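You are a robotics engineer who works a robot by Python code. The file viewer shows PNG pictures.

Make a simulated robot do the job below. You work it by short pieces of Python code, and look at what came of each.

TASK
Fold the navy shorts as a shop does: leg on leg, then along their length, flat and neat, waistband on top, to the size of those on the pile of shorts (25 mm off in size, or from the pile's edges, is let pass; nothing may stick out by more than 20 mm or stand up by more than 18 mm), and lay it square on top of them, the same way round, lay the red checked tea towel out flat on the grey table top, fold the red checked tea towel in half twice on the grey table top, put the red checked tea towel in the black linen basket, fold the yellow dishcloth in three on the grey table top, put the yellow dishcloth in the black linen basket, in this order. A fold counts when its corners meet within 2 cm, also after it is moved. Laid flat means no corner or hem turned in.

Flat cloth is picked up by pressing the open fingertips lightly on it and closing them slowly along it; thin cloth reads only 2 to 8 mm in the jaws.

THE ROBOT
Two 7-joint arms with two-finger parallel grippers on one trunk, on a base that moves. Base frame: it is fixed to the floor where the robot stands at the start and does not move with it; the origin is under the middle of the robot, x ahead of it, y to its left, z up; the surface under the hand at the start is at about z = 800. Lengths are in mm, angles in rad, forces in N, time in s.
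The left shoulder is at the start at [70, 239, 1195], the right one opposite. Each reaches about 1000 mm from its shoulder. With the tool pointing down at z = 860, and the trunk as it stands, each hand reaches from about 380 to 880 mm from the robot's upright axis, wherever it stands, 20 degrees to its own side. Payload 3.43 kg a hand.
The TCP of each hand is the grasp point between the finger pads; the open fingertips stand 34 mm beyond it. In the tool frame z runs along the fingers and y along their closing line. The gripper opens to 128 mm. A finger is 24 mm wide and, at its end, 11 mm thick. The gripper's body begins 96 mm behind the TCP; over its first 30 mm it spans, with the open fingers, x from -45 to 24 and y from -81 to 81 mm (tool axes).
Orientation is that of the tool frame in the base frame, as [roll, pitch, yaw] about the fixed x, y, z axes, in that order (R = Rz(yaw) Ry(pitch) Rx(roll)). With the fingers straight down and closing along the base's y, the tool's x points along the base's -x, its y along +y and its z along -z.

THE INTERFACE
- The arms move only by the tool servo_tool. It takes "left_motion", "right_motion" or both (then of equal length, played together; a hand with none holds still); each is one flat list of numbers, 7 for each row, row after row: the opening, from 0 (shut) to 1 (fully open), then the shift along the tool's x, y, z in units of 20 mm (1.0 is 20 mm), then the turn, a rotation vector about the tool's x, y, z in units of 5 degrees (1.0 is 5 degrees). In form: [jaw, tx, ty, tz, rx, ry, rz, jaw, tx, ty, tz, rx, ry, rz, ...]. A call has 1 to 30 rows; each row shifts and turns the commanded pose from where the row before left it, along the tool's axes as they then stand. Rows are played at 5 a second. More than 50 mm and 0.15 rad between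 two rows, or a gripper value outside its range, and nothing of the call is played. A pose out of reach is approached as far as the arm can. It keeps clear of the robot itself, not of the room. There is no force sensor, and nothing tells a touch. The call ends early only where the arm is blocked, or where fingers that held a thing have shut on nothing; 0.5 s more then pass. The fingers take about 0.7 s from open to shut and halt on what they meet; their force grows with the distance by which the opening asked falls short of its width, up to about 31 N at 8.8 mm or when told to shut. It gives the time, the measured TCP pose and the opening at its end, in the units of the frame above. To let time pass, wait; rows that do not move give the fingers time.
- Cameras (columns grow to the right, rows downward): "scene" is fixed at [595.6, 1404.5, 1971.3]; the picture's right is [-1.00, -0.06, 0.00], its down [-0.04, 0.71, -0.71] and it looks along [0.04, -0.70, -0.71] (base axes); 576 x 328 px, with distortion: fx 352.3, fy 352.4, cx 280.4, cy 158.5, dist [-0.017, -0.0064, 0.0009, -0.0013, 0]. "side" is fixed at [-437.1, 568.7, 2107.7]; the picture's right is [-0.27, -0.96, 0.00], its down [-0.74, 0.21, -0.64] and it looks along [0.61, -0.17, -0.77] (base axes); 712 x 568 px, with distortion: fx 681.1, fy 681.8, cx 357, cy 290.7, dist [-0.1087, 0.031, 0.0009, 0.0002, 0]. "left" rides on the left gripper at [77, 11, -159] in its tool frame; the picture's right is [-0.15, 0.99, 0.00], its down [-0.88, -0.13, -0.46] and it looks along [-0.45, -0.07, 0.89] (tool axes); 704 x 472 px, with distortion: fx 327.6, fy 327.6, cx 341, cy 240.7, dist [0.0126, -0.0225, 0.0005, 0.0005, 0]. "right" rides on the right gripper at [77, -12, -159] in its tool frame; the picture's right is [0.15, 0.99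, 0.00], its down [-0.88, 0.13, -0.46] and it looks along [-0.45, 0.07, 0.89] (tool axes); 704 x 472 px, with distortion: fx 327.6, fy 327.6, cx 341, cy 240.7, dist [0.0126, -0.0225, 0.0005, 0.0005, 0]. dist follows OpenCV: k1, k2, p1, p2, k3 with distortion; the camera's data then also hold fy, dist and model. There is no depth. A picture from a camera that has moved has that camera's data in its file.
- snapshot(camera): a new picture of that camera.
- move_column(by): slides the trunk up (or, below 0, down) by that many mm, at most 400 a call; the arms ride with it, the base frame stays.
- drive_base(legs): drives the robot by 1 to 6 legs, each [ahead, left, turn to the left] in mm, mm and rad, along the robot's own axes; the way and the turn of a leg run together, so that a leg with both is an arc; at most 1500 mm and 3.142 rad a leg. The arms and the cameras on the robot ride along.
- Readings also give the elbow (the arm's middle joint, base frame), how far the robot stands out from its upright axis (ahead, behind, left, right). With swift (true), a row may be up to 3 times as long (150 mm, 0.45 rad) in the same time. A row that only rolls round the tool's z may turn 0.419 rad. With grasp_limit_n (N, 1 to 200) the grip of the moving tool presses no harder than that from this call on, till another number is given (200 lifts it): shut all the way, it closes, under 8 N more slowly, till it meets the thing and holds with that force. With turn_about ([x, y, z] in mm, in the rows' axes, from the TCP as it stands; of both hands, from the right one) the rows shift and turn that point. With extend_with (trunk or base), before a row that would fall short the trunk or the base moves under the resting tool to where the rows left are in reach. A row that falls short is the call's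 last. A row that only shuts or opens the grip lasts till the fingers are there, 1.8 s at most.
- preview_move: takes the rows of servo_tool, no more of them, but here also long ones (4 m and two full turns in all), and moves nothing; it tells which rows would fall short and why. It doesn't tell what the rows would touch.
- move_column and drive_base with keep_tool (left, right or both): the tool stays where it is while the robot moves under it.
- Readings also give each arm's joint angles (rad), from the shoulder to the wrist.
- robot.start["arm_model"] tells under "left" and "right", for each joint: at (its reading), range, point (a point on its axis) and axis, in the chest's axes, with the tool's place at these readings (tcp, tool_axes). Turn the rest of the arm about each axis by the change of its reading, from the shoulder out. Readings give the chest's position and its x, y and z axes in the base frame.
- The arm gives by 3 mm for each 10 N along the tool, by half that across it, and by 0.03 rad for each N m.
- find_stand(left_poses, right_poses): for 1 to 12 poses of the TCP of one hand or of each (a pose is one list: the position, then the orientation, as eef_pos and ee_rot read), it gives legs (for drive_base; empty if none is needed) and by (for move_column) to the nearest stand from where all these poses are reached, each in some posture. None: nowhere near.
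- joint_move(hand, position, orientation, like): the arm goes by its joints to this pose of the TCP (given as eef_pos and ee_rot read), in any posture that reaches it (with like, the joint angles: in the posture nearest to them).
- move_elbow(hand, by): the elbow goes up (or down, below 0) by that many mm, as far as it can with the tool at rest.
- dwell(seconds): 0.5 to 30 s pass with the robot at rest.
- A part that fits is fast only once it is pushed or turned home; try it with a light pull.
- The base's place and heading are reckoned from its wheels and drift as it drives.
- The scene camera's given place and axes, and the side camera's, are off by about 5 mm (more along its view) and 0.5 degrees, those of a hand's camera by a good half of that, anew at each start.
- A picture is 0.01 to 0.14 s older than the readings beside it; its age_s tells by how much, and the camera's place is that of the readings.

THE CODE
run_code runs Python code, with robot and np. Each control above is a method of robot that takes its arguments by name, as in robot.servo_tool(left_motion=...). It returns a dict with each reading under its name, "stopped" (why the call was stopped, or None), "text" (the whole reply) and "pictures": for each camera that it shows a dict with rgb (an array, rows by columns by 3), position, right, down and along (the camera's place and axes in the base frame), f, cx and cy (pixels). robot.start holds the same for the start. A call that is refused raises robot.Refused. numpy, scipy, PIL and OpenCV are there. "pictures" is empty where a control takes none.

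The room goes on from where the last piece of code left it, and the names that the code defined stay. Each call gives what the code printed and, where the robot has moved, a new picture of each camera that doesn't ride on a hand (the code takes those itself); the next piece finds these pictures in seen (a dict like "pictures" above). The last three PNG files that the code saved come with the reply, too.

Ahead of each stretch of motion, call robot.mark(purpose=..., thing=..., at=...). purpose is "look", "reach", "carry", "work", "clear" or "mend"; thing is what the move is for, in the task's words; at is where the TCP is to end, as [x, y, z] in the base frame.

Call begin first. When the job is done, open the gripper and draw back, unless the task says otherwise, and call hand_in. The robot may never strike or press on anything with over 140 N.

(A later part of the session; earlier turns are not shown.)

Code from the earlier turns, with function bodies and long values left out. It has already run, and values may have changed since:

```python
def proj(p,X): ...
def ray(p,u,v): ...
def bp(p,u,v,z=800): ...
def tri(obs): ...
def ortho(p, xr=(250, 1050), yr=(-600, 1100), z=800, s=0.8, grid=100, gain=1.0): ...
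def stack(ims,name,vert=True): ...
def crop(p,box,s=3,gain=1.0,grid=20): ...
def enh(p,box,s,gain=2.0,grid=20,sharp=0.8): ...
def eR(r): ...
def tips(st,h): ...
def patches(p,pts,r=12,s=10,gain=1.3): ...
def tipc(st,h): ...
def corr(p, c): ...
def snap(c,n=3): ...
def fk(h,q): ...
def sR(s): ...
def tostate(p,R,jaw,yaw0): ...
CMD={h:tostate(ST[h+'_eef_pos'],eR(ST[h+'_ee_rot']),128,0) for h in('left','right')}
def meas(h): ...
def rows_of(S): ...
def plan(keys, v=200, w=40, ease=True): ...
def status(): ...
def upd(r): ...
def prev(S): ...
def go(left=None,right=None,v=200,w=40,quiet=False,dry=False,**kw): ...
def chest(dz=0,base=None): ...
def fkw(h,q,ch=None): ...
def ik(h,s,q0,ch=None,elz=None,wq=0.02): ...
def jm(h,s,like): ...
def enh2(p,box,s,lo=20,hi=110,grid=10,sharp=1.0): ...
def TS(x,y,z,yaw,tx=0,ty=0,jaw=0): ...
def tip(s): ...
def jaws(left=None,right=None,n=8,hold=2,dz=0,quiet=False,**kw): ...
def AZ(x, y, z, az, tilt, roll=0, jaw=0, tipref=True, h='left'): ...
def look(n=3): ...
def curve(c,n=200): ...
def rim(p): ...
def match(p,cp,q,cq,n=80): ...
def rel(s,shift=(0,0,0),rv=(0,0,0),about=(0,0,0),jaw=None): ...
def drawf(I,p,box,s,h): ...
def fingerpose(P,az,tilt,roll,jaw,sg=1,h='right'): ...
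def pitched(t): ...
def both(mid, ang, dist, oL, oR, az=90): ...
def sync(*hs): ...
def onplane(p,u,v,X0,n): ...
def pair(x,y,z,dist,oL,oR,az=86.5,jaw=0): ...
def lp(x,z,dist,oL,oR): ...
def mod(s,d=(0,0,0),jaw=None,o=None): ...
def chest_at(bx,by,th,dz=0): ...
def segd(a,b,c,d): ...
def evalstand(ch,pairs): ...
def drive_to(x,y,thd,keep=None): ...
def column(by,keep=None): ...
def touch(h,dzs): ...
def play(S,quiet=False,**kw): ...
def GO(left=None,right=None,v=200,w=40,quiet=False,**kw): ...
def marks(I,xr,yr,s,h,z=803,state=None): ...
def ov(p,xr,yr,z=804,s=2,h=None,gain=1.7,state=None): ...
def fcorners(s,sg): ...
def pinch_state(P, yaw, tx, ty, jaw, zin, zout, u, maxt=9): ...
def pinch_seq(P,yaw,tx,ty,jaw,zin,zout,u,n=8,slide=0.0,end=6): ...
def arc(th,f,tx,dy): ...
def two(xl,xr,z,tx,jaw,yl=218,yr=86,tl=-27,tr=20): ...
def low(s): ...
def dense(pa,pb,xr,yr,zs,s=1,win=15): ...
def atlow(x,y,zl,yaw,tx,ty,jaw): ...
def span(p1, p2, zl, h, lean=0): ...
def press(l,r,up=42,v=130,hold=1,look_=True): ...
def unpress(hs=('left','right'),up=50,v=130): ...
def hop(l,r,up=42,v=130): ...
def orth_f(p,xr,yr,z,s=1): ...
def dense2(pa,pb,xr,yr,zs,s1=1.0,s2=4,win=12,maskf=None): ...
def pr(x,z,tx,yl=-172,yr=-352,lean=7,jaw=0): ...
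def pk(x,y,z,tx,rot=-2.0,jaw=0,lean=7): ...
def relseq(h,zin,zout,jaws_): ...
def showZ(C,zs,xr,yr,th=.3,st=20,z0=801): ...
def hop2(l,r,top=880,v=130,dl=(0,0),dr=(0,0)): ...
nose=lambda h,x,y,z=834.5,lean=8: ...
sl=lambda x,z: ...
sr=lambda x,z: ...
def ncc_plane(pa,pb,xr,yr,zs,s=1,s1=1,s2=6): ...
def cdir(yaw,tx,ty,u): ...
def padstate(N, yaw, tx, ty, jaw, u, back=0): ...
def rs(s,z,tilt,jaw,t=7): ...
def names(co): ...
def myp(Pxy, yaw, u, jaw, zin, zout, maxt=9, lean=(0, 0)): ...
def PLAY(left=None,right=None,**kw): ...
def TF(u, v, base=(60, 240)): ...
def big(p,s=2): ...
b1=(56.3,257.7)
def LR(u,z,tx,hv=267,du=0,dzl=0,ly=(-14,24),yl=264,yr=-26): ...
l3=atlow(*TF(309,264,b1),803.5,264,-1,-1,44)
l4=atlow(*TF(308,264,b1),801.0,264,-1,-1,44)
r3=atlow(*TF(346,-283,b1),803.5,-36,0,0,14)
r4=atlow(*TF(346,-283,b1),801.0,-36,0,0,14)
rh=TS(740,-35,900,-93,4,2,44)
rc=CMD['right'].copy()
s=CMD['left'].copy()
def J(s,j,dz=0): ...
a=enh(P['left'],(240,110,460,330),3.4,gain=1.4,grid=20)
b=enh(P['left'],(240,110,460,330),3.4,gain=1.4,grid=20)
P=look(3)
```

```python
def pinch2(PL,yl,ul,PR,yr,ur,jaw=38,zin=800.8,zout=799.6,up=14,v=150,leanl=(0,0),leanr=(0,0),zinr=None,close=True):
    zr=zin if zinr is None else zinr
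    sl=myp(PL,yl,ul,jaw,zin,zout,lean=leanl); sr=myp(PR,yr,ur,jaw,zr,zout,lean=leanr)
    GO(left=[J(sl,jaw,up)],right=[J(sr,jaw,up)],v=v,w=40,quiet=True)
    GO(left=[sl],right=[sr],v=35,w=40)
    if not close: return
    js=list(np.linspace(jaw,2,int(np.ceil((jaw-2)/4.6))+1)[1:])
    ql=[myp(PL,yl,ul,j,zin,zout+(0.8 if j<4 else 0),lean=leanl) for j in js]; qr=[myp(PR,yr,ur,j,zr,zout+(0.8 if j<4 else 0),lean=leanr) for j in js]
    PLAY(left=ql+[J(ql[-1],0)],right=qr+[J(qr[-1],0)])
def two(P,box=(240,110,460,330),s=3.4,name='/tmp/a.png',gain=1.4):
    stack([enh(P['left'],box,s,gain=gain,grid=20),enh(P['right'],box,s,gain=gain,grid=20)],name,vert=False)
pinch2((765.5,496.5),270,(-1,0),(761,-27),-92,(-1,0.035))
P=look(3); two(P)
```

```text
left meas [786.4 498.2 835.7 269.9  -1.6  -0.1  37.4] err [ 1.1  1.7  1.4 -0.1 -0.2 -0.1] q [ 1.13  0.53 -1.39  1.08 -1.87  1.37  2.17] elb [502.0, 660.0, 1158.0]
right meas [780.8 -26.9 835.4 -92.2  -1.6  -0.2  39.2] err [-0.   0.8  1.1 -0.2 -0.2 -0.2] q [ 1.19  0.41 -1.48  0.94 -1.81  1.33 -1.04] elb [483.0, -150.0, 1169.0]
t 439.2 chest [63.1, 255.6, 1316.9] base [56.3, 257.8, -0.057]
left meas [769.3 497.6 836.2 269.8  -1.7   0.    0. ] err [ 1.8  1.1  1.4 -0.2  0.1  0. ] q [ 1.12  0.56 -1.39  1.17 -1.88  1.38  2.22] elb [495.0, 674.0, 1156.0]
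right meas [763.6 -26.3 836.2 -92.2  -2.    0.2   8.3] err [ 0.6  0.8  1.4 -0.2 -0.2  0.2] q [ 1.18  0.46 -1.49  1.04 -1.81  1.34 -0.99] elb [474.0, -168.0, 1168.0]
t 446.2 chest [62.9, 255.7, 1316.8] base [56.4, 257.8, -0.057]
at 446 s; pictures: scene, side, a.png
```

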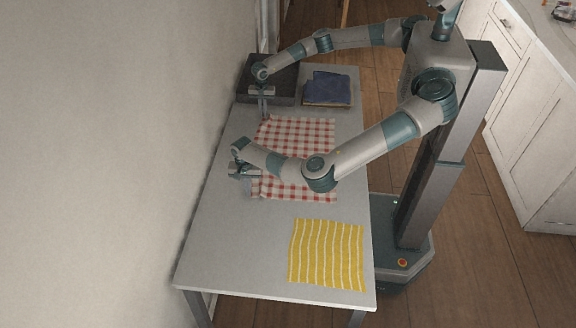

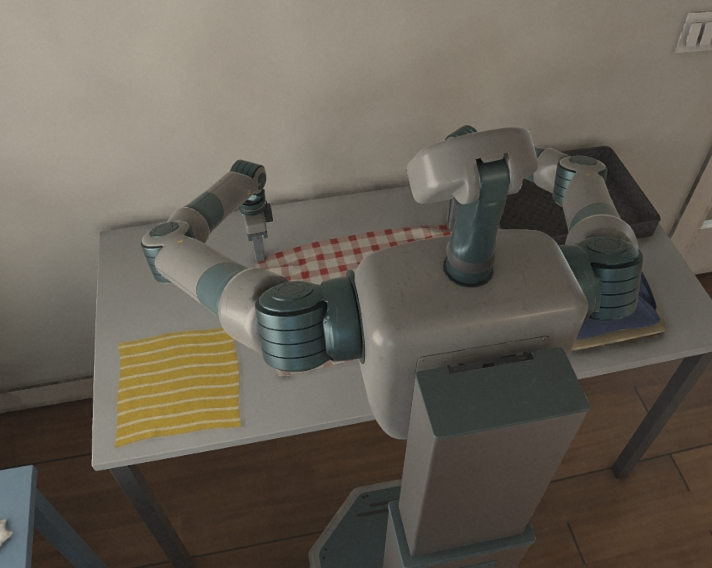

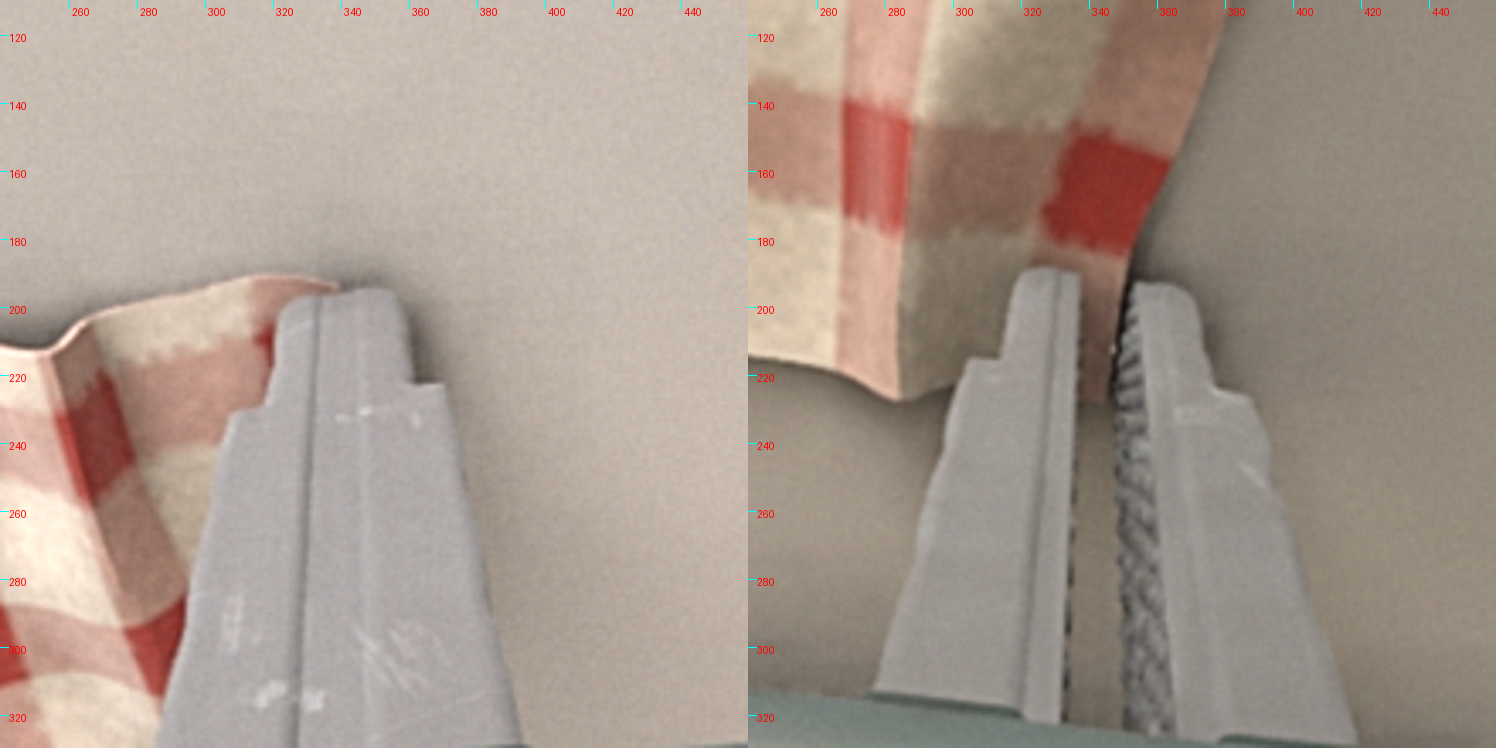

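```python
robot.mark(purpose="mend",thing="red checked tea towel",at=[760,497,835])
def flat(x,y,z,yaw,jaw): return atlow(x,y,z,yaw,0,0,jaw)
ql=[flat(765.5+d+j/2,496.5,800.8,270,j) for d,j in ((0,8),(2,14),(7,18),(13,21),(19,24),(22,24))]
qr=[flat(761+d+j/2,-27,800.8,-92,j) for d,j in ((0,12),(1,16),(5,19),(9,22),(13,24),(15,24))]
PLAY(left=ql,right=qr,quiet=True)
GO(left=[flat(797,496.5,812,270,30),flat(759,496.5,822,270,42)],right=[flat(787,-27,812,-92,30),flat(754,-27,822,-92,42)],v=60,w=30)
P=look(3); two(P)
stack([ortho(P['left'],(680,820),(430,570),802,4.6,20,1.4),ortho(P['right'],(680,820),(-80,60),802,4.6,20,1.4)],'/tmp/c.png',vert=False)
```

```text
left meas [759.8 497.8 854.9 270.    0.3   0.2  41.8] err [ 0.8  1.3 -1.1  0.   0.3  0.2] q [ 1.12  0.62 -1.39  1.29 -1.91  1.39  2.3 ] elb [487.0, 693.0, 1163.0]
right meas [754.4 -25.2 856.5 -92.2   0.2  -0.2  41.8] err [ 0.4  1.8  0.5 -0.2  0.2 -0.2] q [ 1.2   0.52 -1.49  1.18 -1.84  1.35 -0.9 ] elb [466.0, -190.0, 1178.0]
t 449.5 chest [63.4, 255.8, 1316.7] base [56.3, 257.8, -0.057]
at 449 s; pictures: scene, side, a.png, c.png
```

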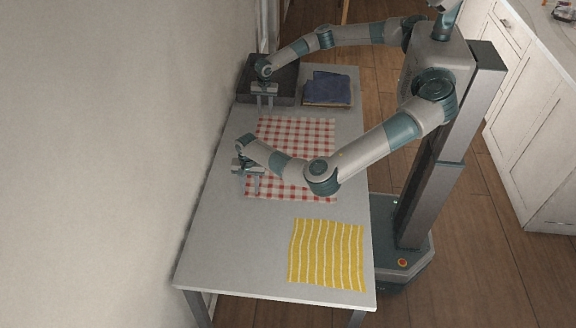

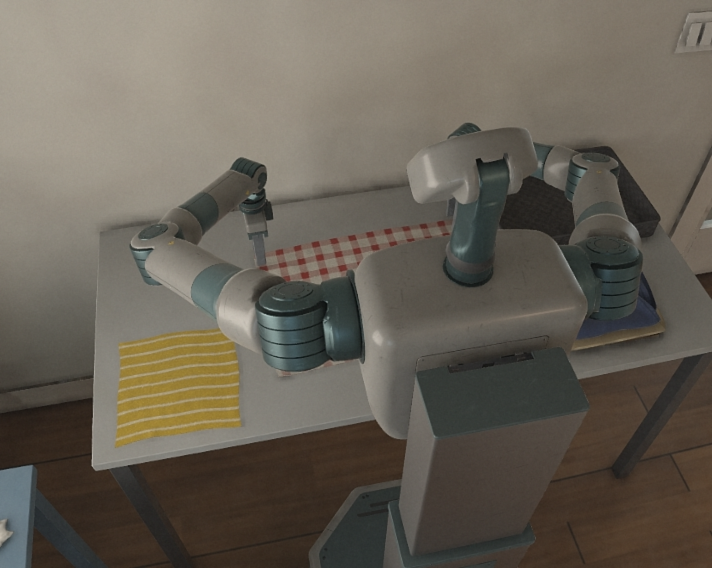

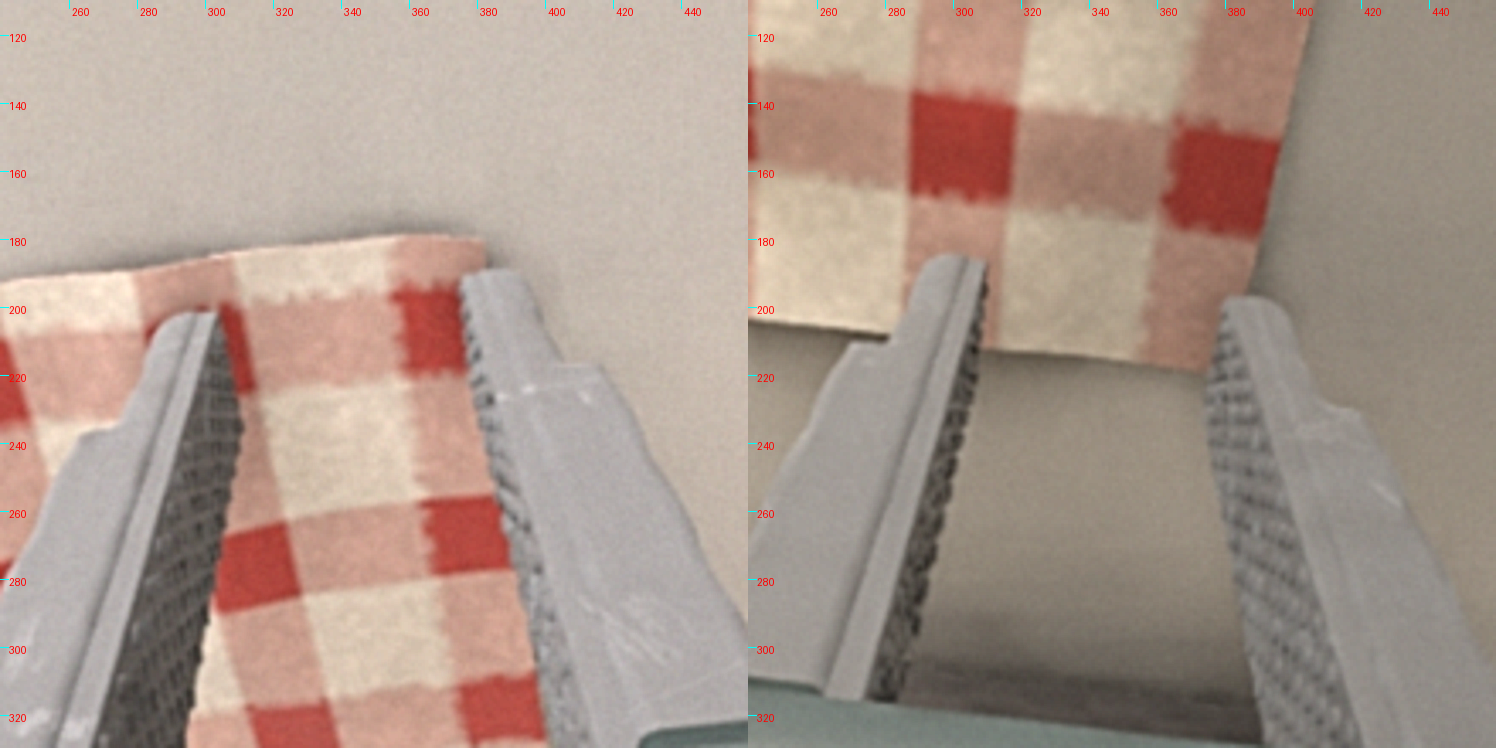

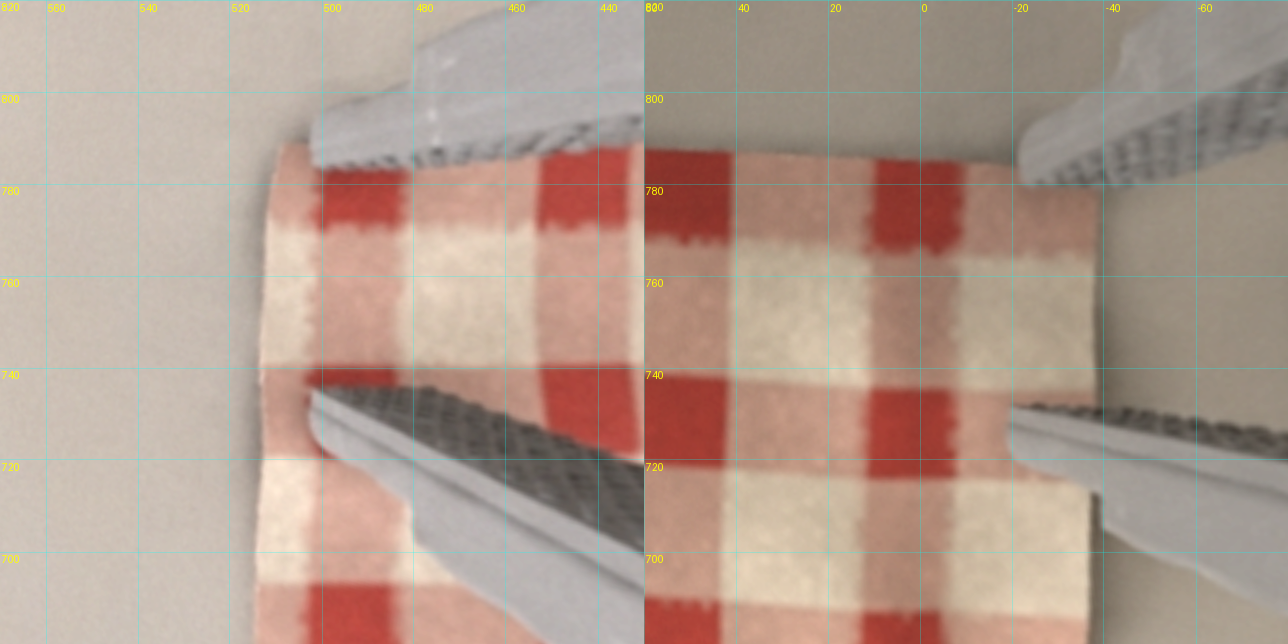

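```python
def fp(Pxy,yaw,u,jaw,z):
    u=np.array(u,float); u/=np.linalg.norm(u); c=np.array(Pxy)-u*jaw/2
    return atlow(c[0],c[1],z,yaw,0,0,jaw)
def pinchF(PL,yl,ul,PR,yr,ur,jaw=39,zl=800.0,zr=800.0,up=10,v=150,step=4.2):
    sl=fp(PL,yl,ul,jaw,zl); sr=fp(PR,yr,ur,jaw,zr)
    if up: GO(left=[J(sl,jaw,up)],right=[J(sr,jaw,up)],v=v,w=40,quiet=True)
    GO(left=[sl],right=[sr],v=35,w=40)
    js=list(np.linspace(jaw,3,int(np.ceil((jaw-3)/step))+1)[1:])
    ql=[fp(PL,yl,ul,j,zl) for j in js]; qr=[fp(PR,yr,ur,j,zr) for j in js]
    PLAY(left=ql+[J(ql[-1],0,0.7)],right=qr+[J(qr[-1],0,0.7)])
robot.mark(purpose="reach",thing="red checked tea towel",at=[745,498,835])
pinchF((742,498),270,(-1,0),(739,-26),-92,(-1,0.035),up=0)
P=look(3); two(P)
```

```text
left meas [762.3 499.2 836.3 269.9   0.1   0.1  38.9] err [ 0.8  1.2  2.3 -0.1  0.1  0.1] q [ 1.12  0.6  -1.42  1.24 -1.9   1.35  2.28] elb [489.0, 687.1, 1158.0]
right meas [758.3 -25.  836.  -92.2   0.   -0.1  38.5] err [-0.2  1.7  2.  -0.2  0.  -0.1] q [ 1.18  0.49 -1.5   1.12 -1.84  1.32 -0.94] elb [467.9, -179.0, 1167.0]
t 450.8 chest [62.6, 255.7, 1315.8] base [56.3, 257.8, -0.057]
left meas [745.4 499.  836.4 269.9   0.3  -0.1   1.8] err [ 1.9  1.   1.7 -0.1  0.3 -0.1] q [ 1.11  0.64 -1.42  1.33 -1.91  1.35  2.33] elb [480.0, 701.0, 1157.0]
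right meas [740.8 -25.1 836.  -92.3   0.2  -0.    1.4] err [ 0.3  1.   1.3 -0.3  0.2 -0. ] q [ 1.17  0.53 -1.5   1.21 -1.86  1.32 -0.88] elb [458.0, -196.0, 1167.0]
t 453.4 chest [62.8, 255.7, 1315.6] base [56.3, 257.8, -0.057]
at 453 s; pictures: scene, side, a.png
```

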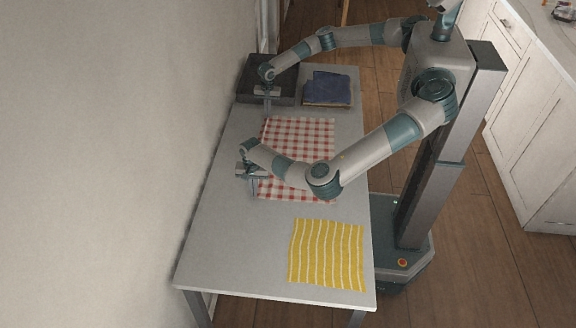

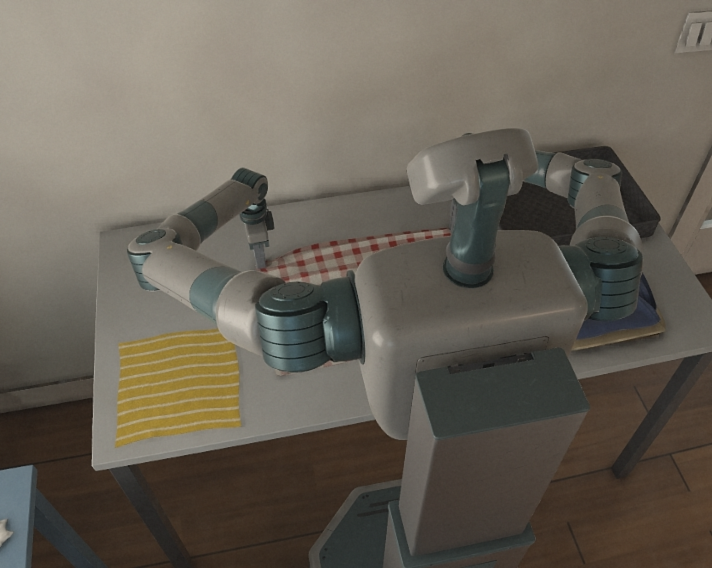

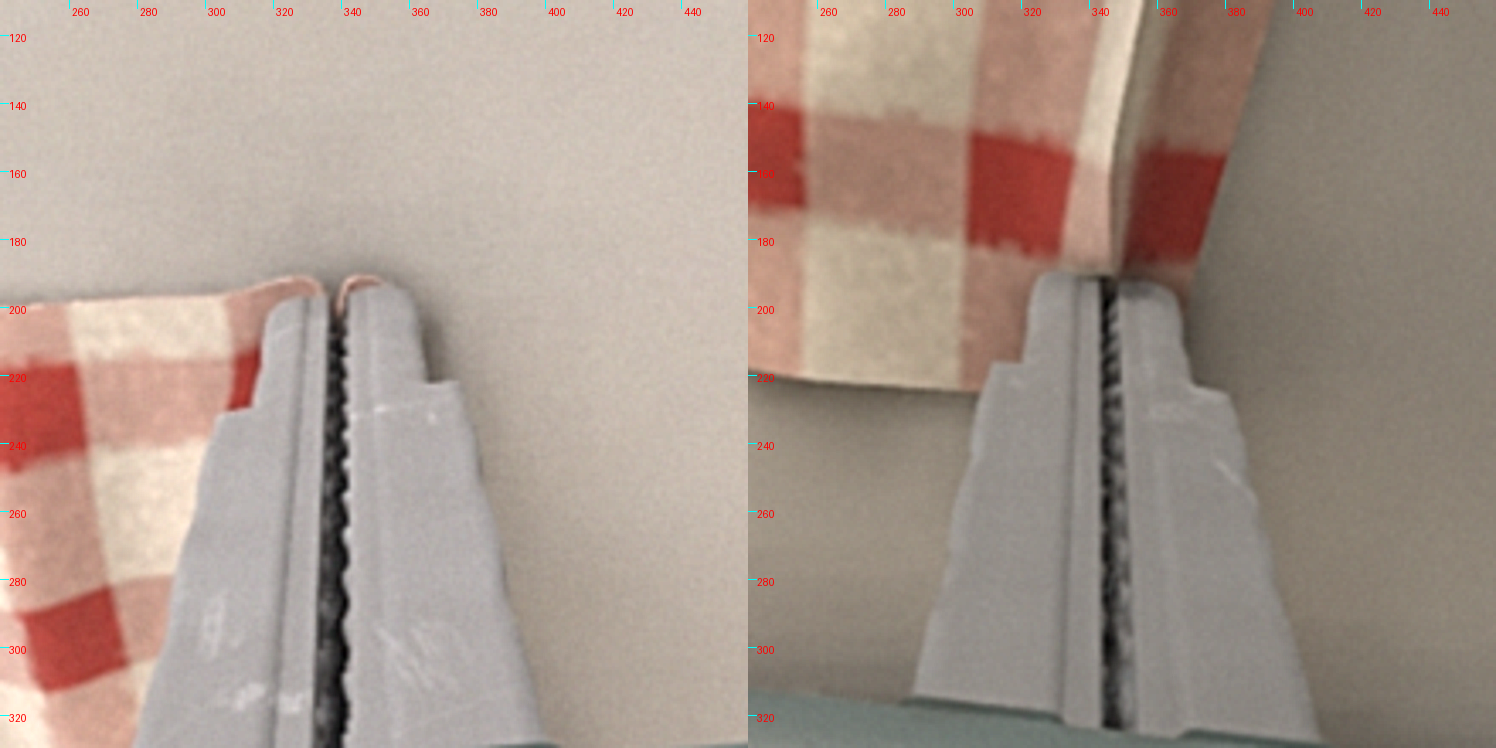

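```python
def FK(xl,xr,z,f,tx):
    return TS(xl,497.5+7.5*f,z,270-3*f,tx,-4*f,0),TS(xr,-27+7*f,z,-92,tx,4*f,0)
path=[FK(728,724,824,0.1,0),FK(670,665,884,0.3,2),FK(600,593,938,0.5,5),FK(535,527,902,0.75,8),FK(470,461,836,1,10)]
robot.mark(purpose="work",thing="red checked tea towel",at=[442,505,838])
GO(left=[p[0] for p in path],right=[p[1] for p in path],v=130,w=40)
P=look(3)
stack([big(P['left'],1),big(P['right'],1)],'/tmp/a.png',vert=False)
stack([ortho(P['left'],(360,620),(400,560),802,4,20,1.4),ortho(P['right'],(360,620),(-80,80),802,4,20,1.4)],'/tmp/c.png',vert=False)
ortho(P['scene'],(330,700),(-120,620),802,1.8,100,1.4).save('/tmp/b.png')
```

```text
left meas [464.9 508.3 869.3 267.1   9.9  -4.1   1.8] err [ 0.8  0.9 -0.1  0.1 -0.1 -0.1] q [ 0.86  1.09 -1.5   2.38 -2.37  1.33  2.93] elb [334.0, 845.0, 1169.0]
right meas [454.8 -20.7 870.2 -92.2   9.9   3.8   1.4] err [-0.3  1.7  0.8 -0.2 -0.1 -0.2] q [ 0.96  1.02 -1.59  2.34 -2.33  1.31 -0.19] elb [300.0, -346.9, 1174.0]
t 457.4 chest [61.1, 255.7, 1316.4] base [56.4, 257.8, -0.057]
at 457 s; pictures: scene, side, a.png, c.png, b.png
```

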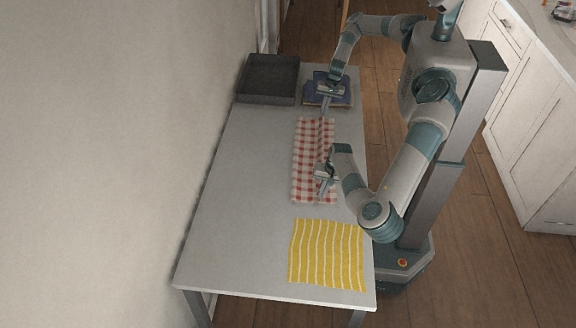

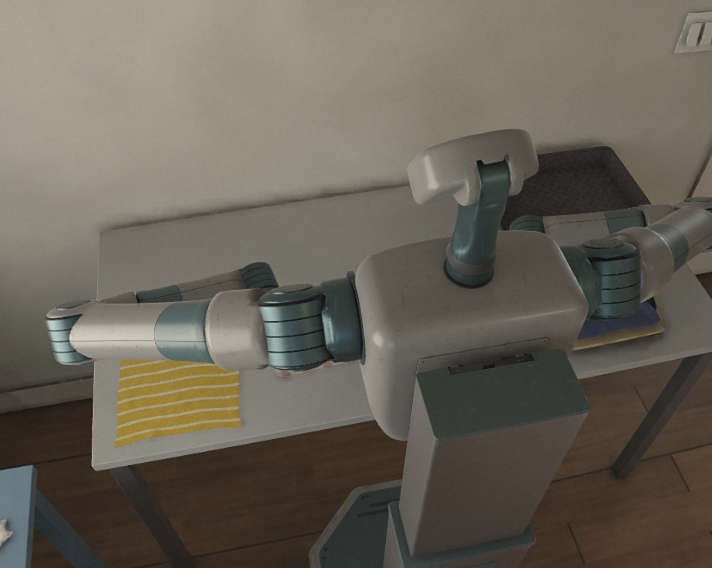

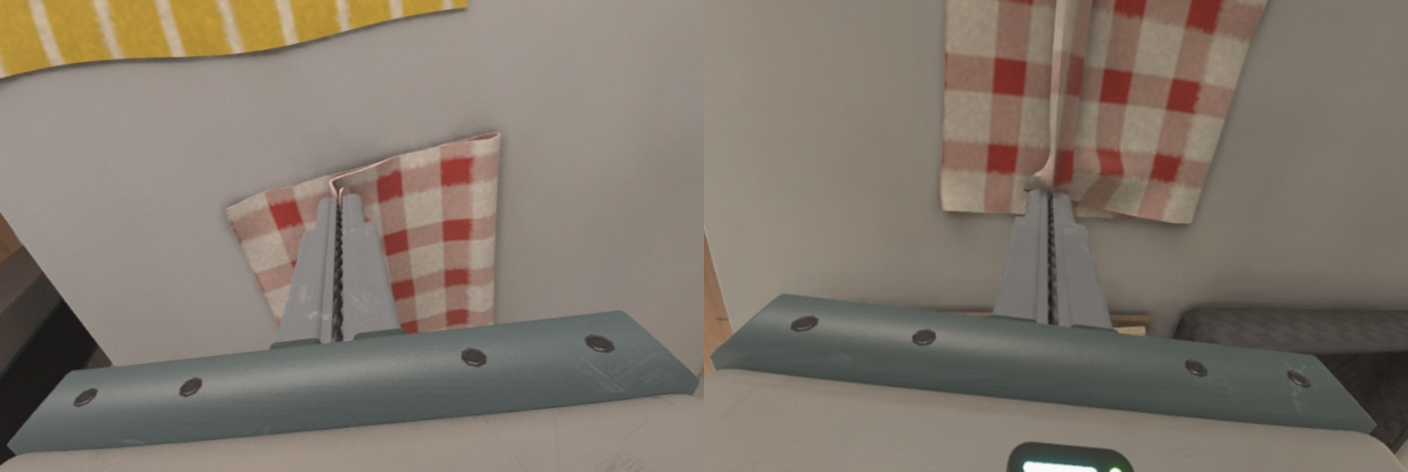

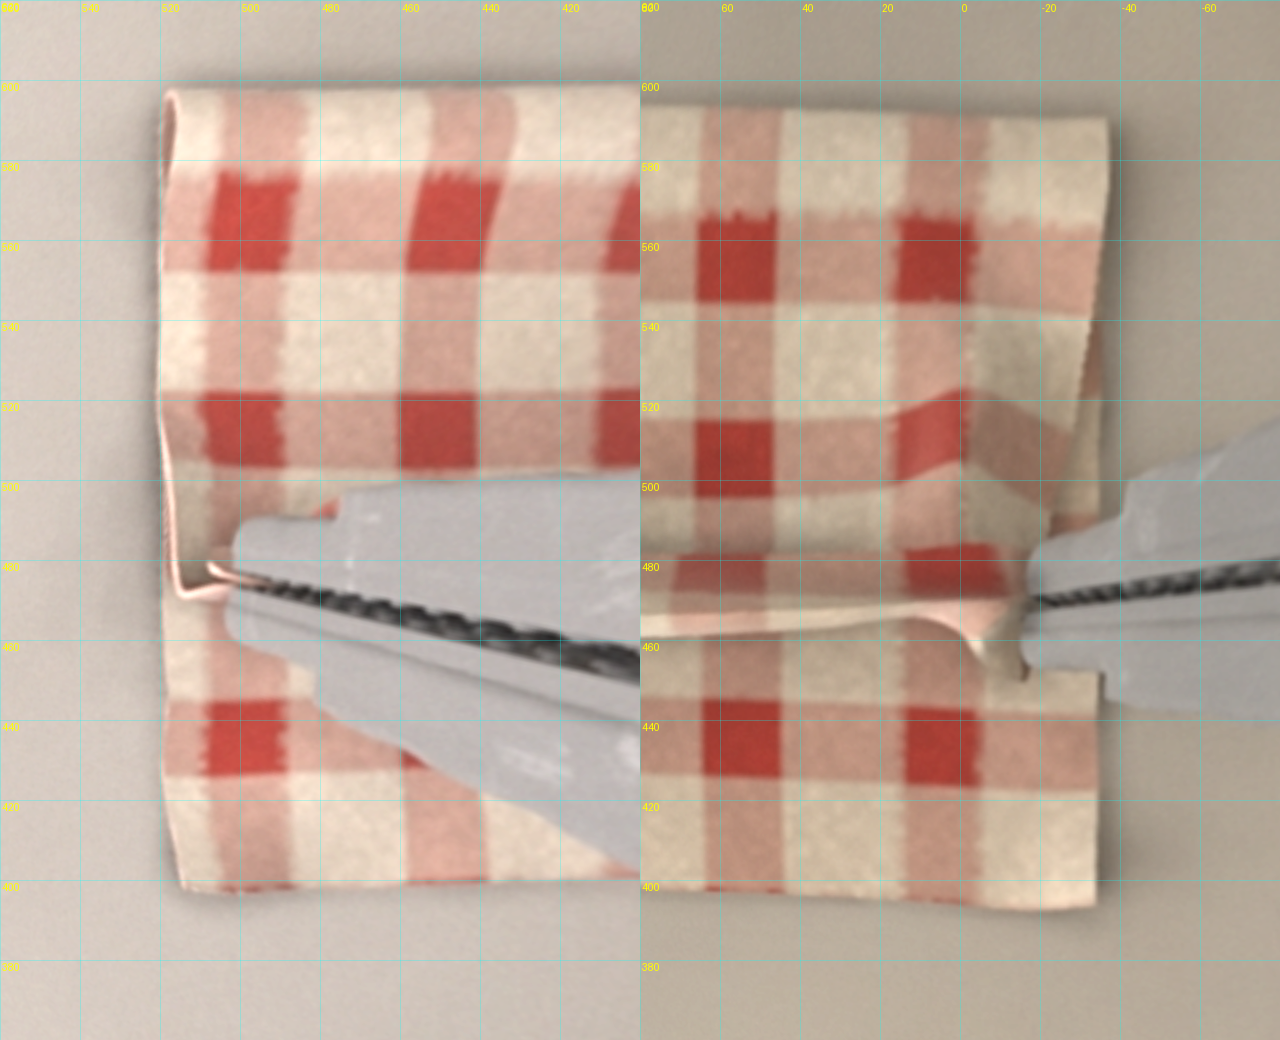

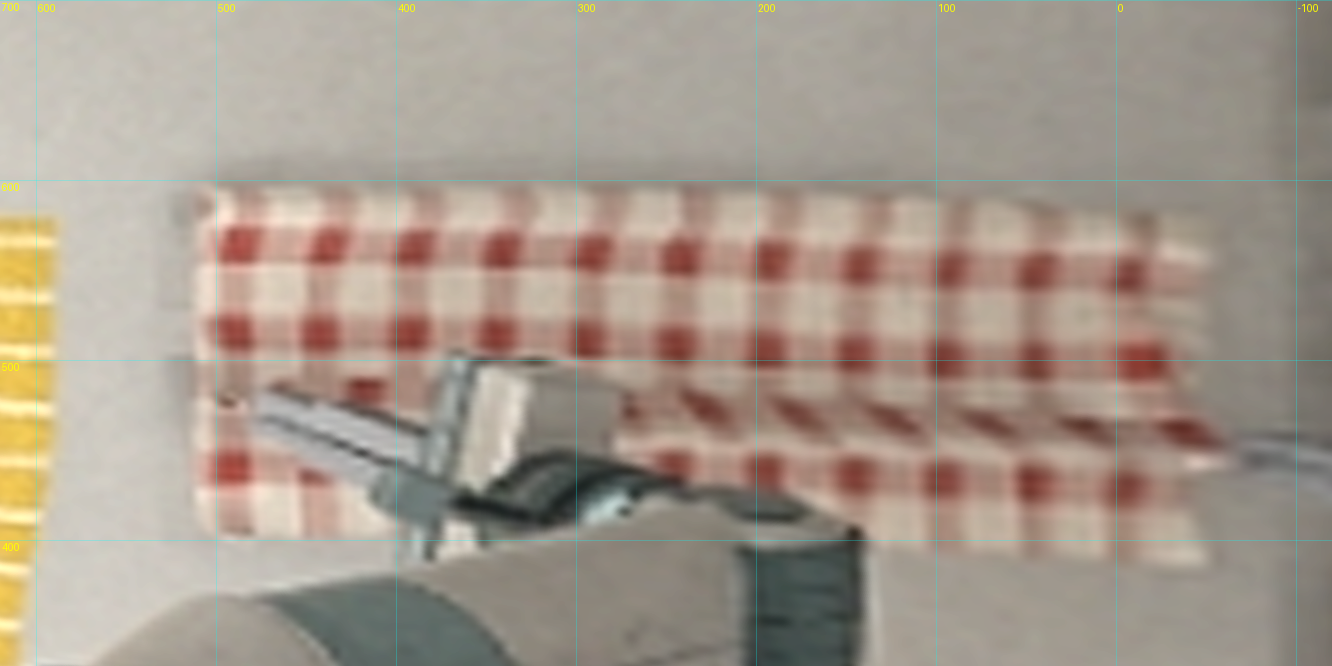

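```python
le=atlow(443,505,809,267,8,-3,0); re=atlow(438,-23,809,-92,8,3,0)
GO(left=[le],right=[re],v=60,w=30,quiet=True)
robot.mark(purpose="clear",thing="red checked tea towel",at=[425,505,845])
lo=atlow(424,505,810,267,2,-2,76); ro=atlow(419,-23,810,-92,2,2,76)
fs=(.2,.45,.7,.9,1,1,1)
PLAY(left=[le+(lo-le)*f for f in fs],right=[re+(ro-re)*f for f in fs])
P=look(3)
stack([big(P['left'],1),big(P['right'],1)],'/tmp/a.png',vert=False)
stack([ortho(P['left'],(360,620),(400,560),802,4,20,1.4),ortho(P['right'],(360,620),(-80,80),802,4,20,1.4)],'/tmp/c.png',vert=False)
ortho(P['scene'],(330,700),(-120,620),802,1.8,100,1.4).save('/tmp/b.png')
```

```text
left meas [423.6 507.3 846.  267.1   2.   -2.3  76.3] err [ 0.8  1.1 -0.2  0.1 -0.  -0.3] q [ 0.81  1.06 -1.51  2.37 -2.3   1.38  2.93] elb [334.0, 838.0, 1154.0]
right meas [417.7 -23.1 847.2 -92.3   2.1   2.1  76. ] err [-0.1  1.1  1.1 -0.3  0.1  0.1] q [ 0.93  1.01 -1.61  2.32 -2.25  1.35 -0.21] elb [300.0, -343.0, 1163.0]
t 460.3 chest [60.8, 255.8, 1316.4] base [56.3, 257.8, -0.057]
at 460 s; pictures: scene, side, a.png, c.png, b.png
```

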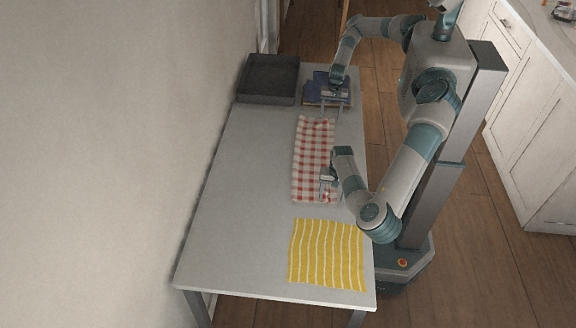

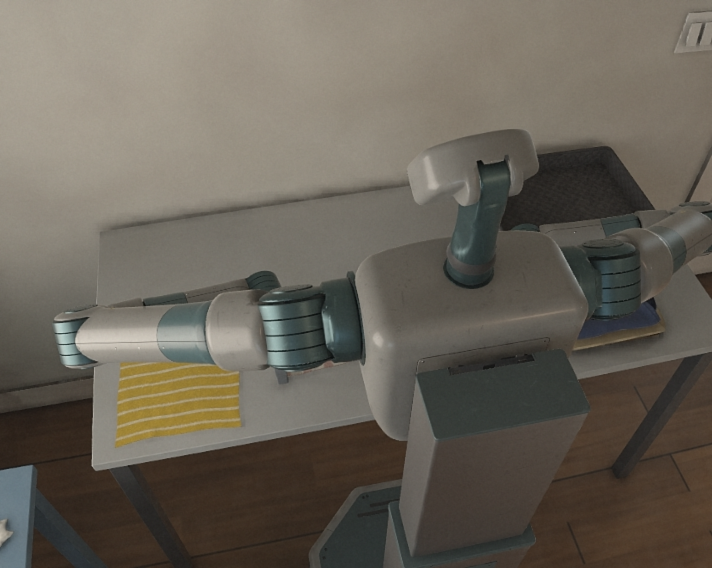

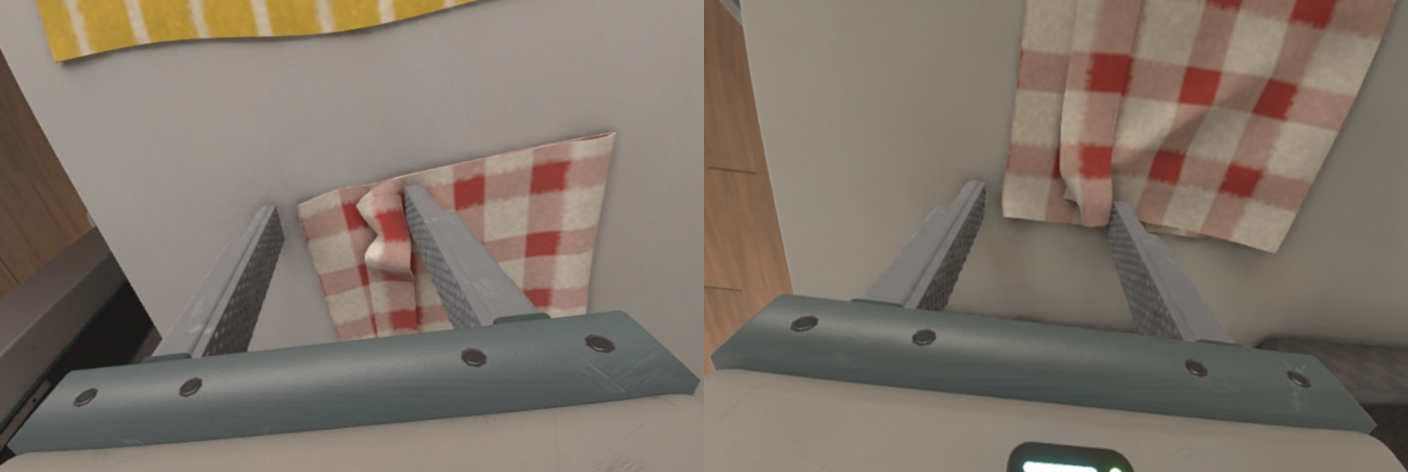

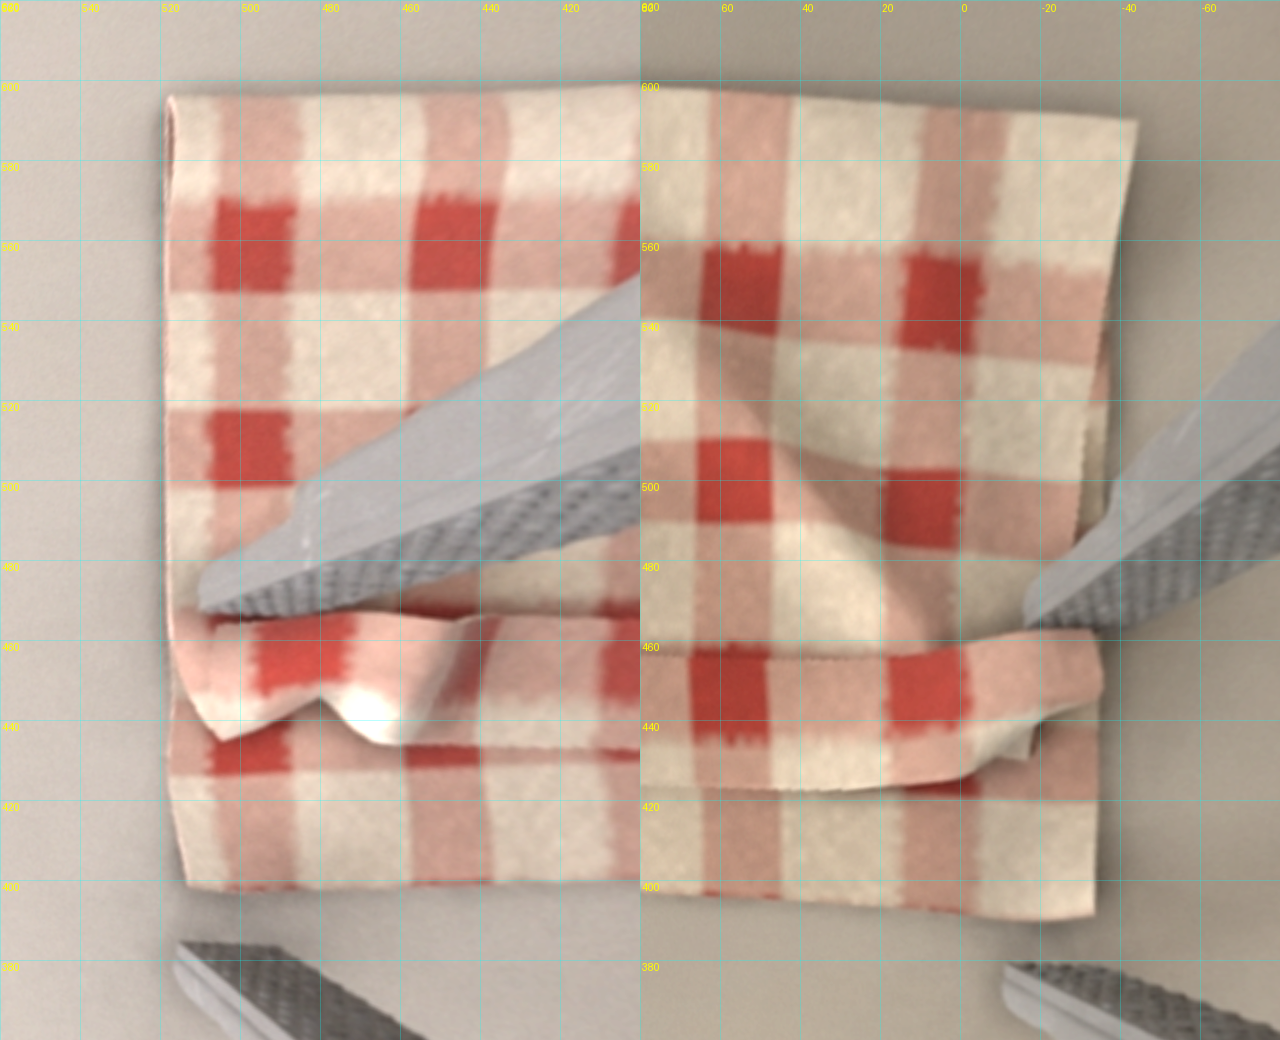

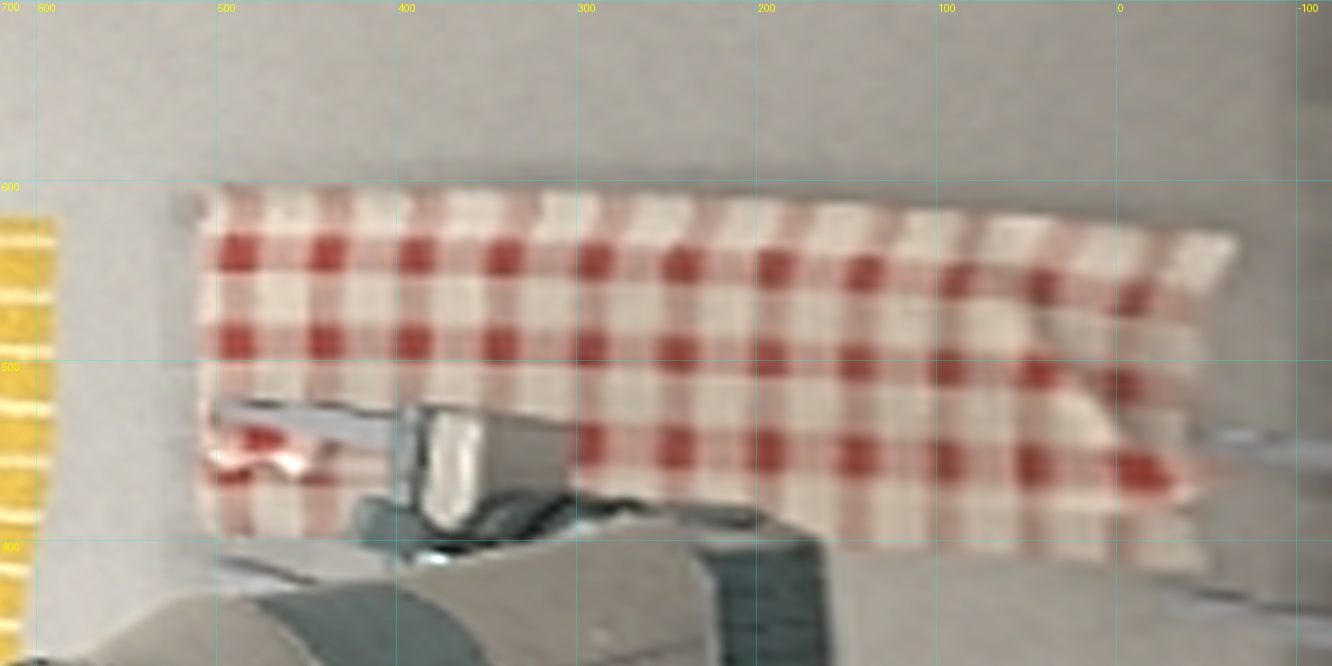

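```python
robot.mark(purpose="mend",thing="red checked tea towel",at=[425,505,850])
def FL(x,z,t,j,y=505): return padstate((x,y,z),267,t,-2,j,(-1,0))
def FR(x,z,t,j,y=-19): return padstate((x,y,z),-92,t,2,j,(-1,0))
print(tip(CMD['left'])+38*cdir(267,2,-2,(1,0)), tip(CMD['right'])+38*cdir(-92,2,2,(1,0)))
kl=[FL(463,807,-3,66),FL(452,811,-5,56),FL(441,817,-3,46)]
kr=[FR(459,807.5,-3,66),FR(446,811,-5,56),FR(434,817,-3,46)]
GO(left=kl,right=kr,v=30,w=20)
P=look(3)
two(P,(220,100,480,360),2.9)
ortho(P['scene'],(330,700),(-120,620),802,1.8,100,1.4).save('/tmp/b.png')
```

```text
[461.92 503.04 813.64] [456.95 -24.35 813.41]
left meas [420.9 508.3 851.7 267.3  -2.9  -2.2  45.4] err [ 1.1  0.9 -0.4  0.3  0.1 -0.2] q [ 0.86  1.05 -1.52  2.34 -2.17  1.39  2.9 ] elb [344.0, 836.0, 1161.0]
right meas [412.7 -18.4 852.9 -92.1  -3.    2.2  45. ] err [-0.1  1.   0.7 -0.1  0.   0.2] q [ 0.96  0.98 -1.6   2.29 -2.12  1.38 -0.24] elb [310.0, -338.0, 1165.0]
t 462.2 chest [61.2, 255.8, 1316.3] base [56.4, 257.8, -0.057]
at 462 s; pictures: scene, side, a.png, b.png
```

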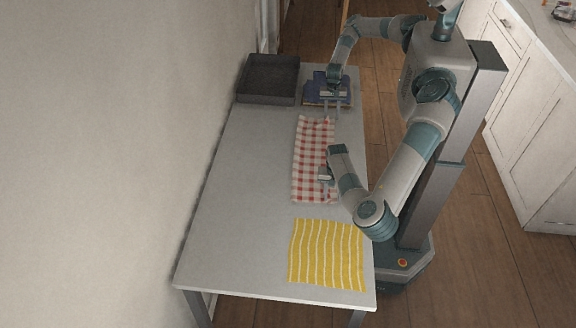

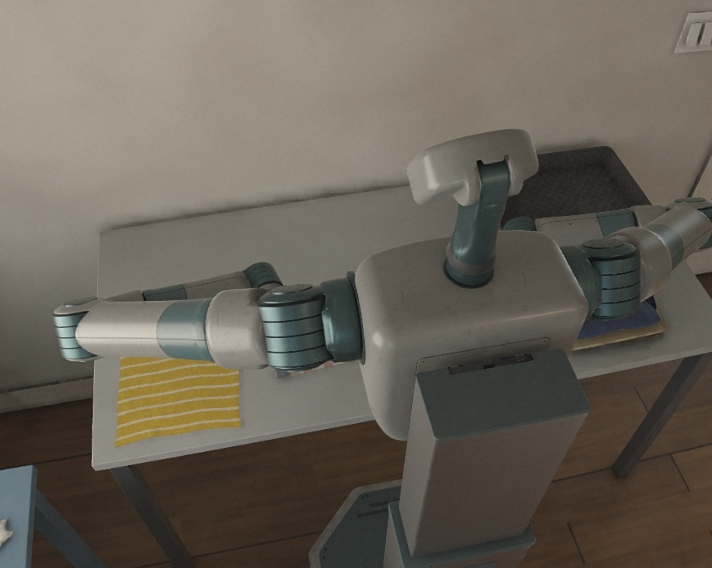

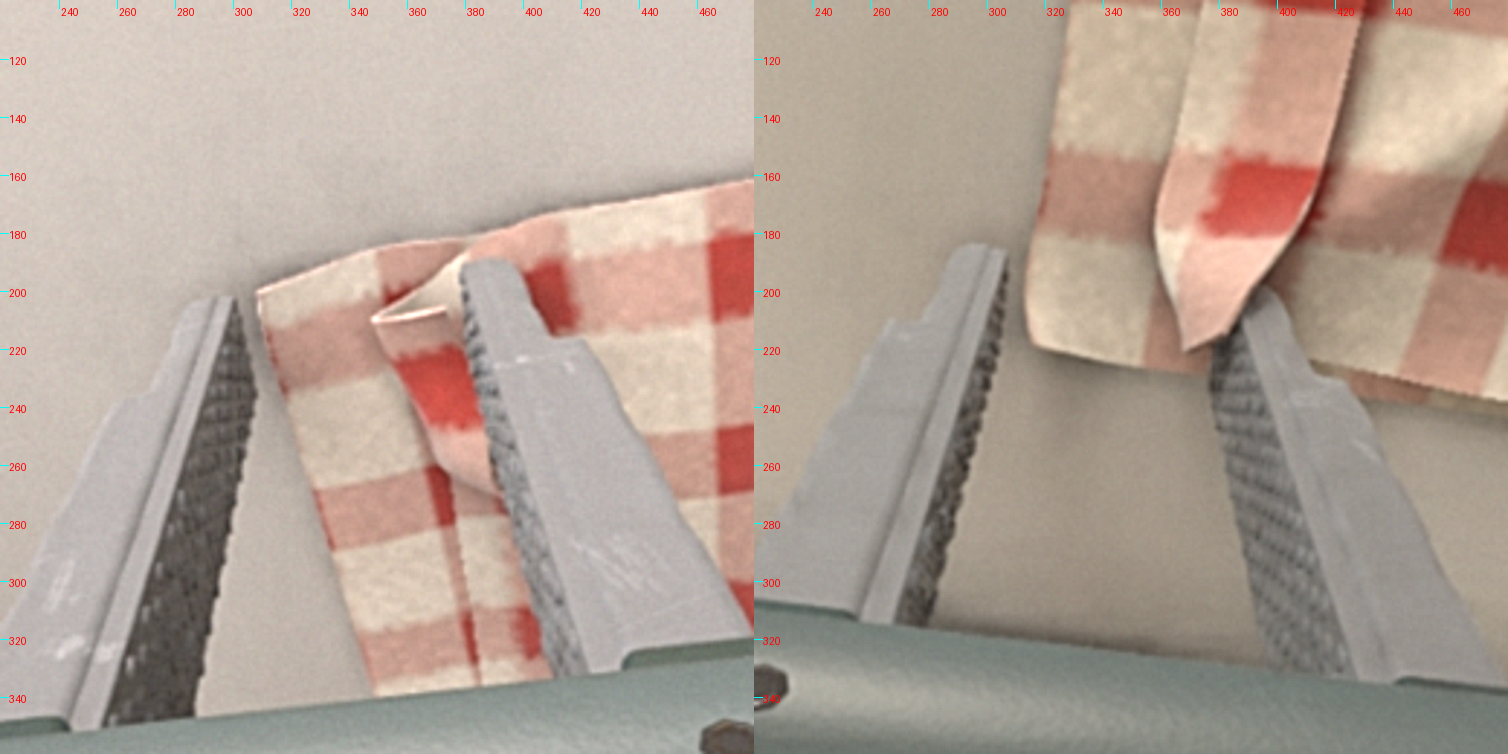

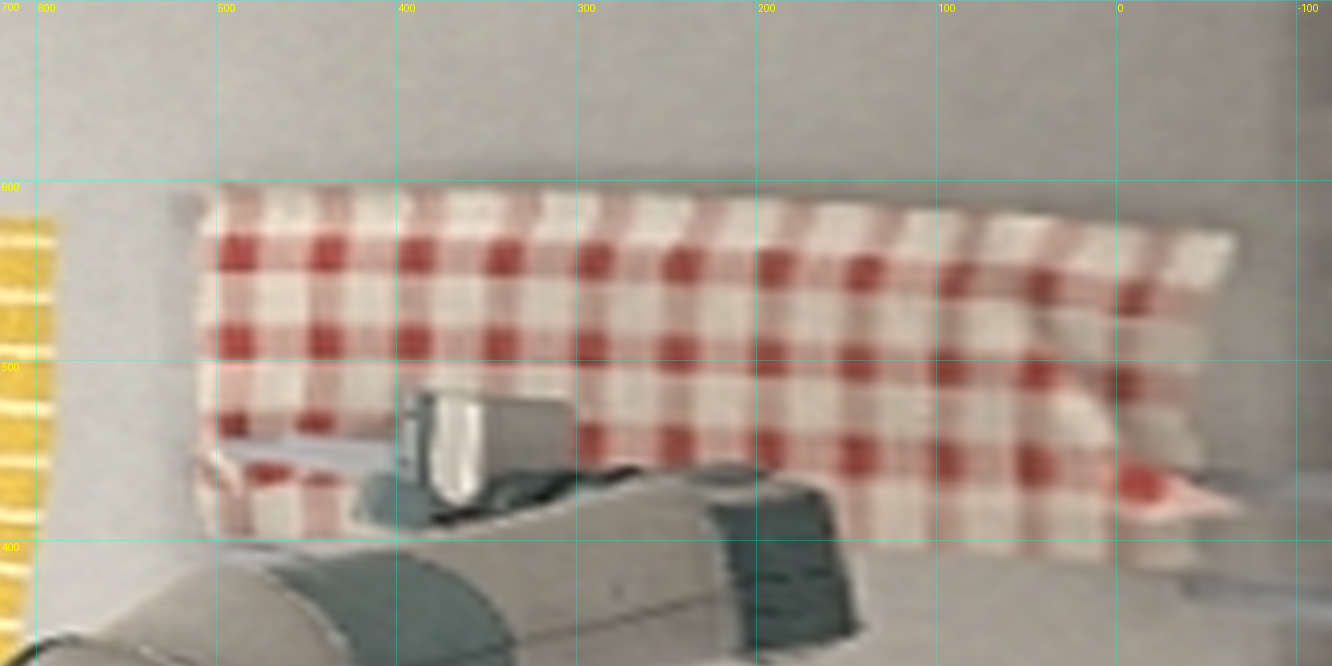

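```python
kl=[FL(431,817,0,34),FL(420,815,0,22)]
kr=[FR(427,816,0,36),FR(419,813,0,24)]
GO(left=kl,right=kr,v=25,w=20)
P=look(3)
two(P,(240,100,460,340),3.4)
ortho(P['scene'],(330,700),(-120,620),802,1.8,100,1.4).save('/tmp/b.png')
```

```text
left meas [409.8 507.9 848.4 267.3   0.2  -1.8  22.3] err [ 0.8  1.1 -0.6  0.3  0.2  0.2] q [ 0.82  1.06 -1.54  2.39 -2.28  1.39  2.95] elb [335.1, 839.0, 1156.0]
right meas [406.7 -18.8 847.6 -92.   -0.    2.   23.8] err [-0.3  1.   0.6  0.  -0.   0. ] q [ 0.93  1.   -1.61  2.33 -2.22  1.37 -0.2 ] elb [302.0, -340.0, 1160.0]
t 463.4 chest [60.9, 255.8, 1316.3] base [56.4, 257.8, -0.057]
at 463 s; pictures: scene, side, a.png, b.png
```

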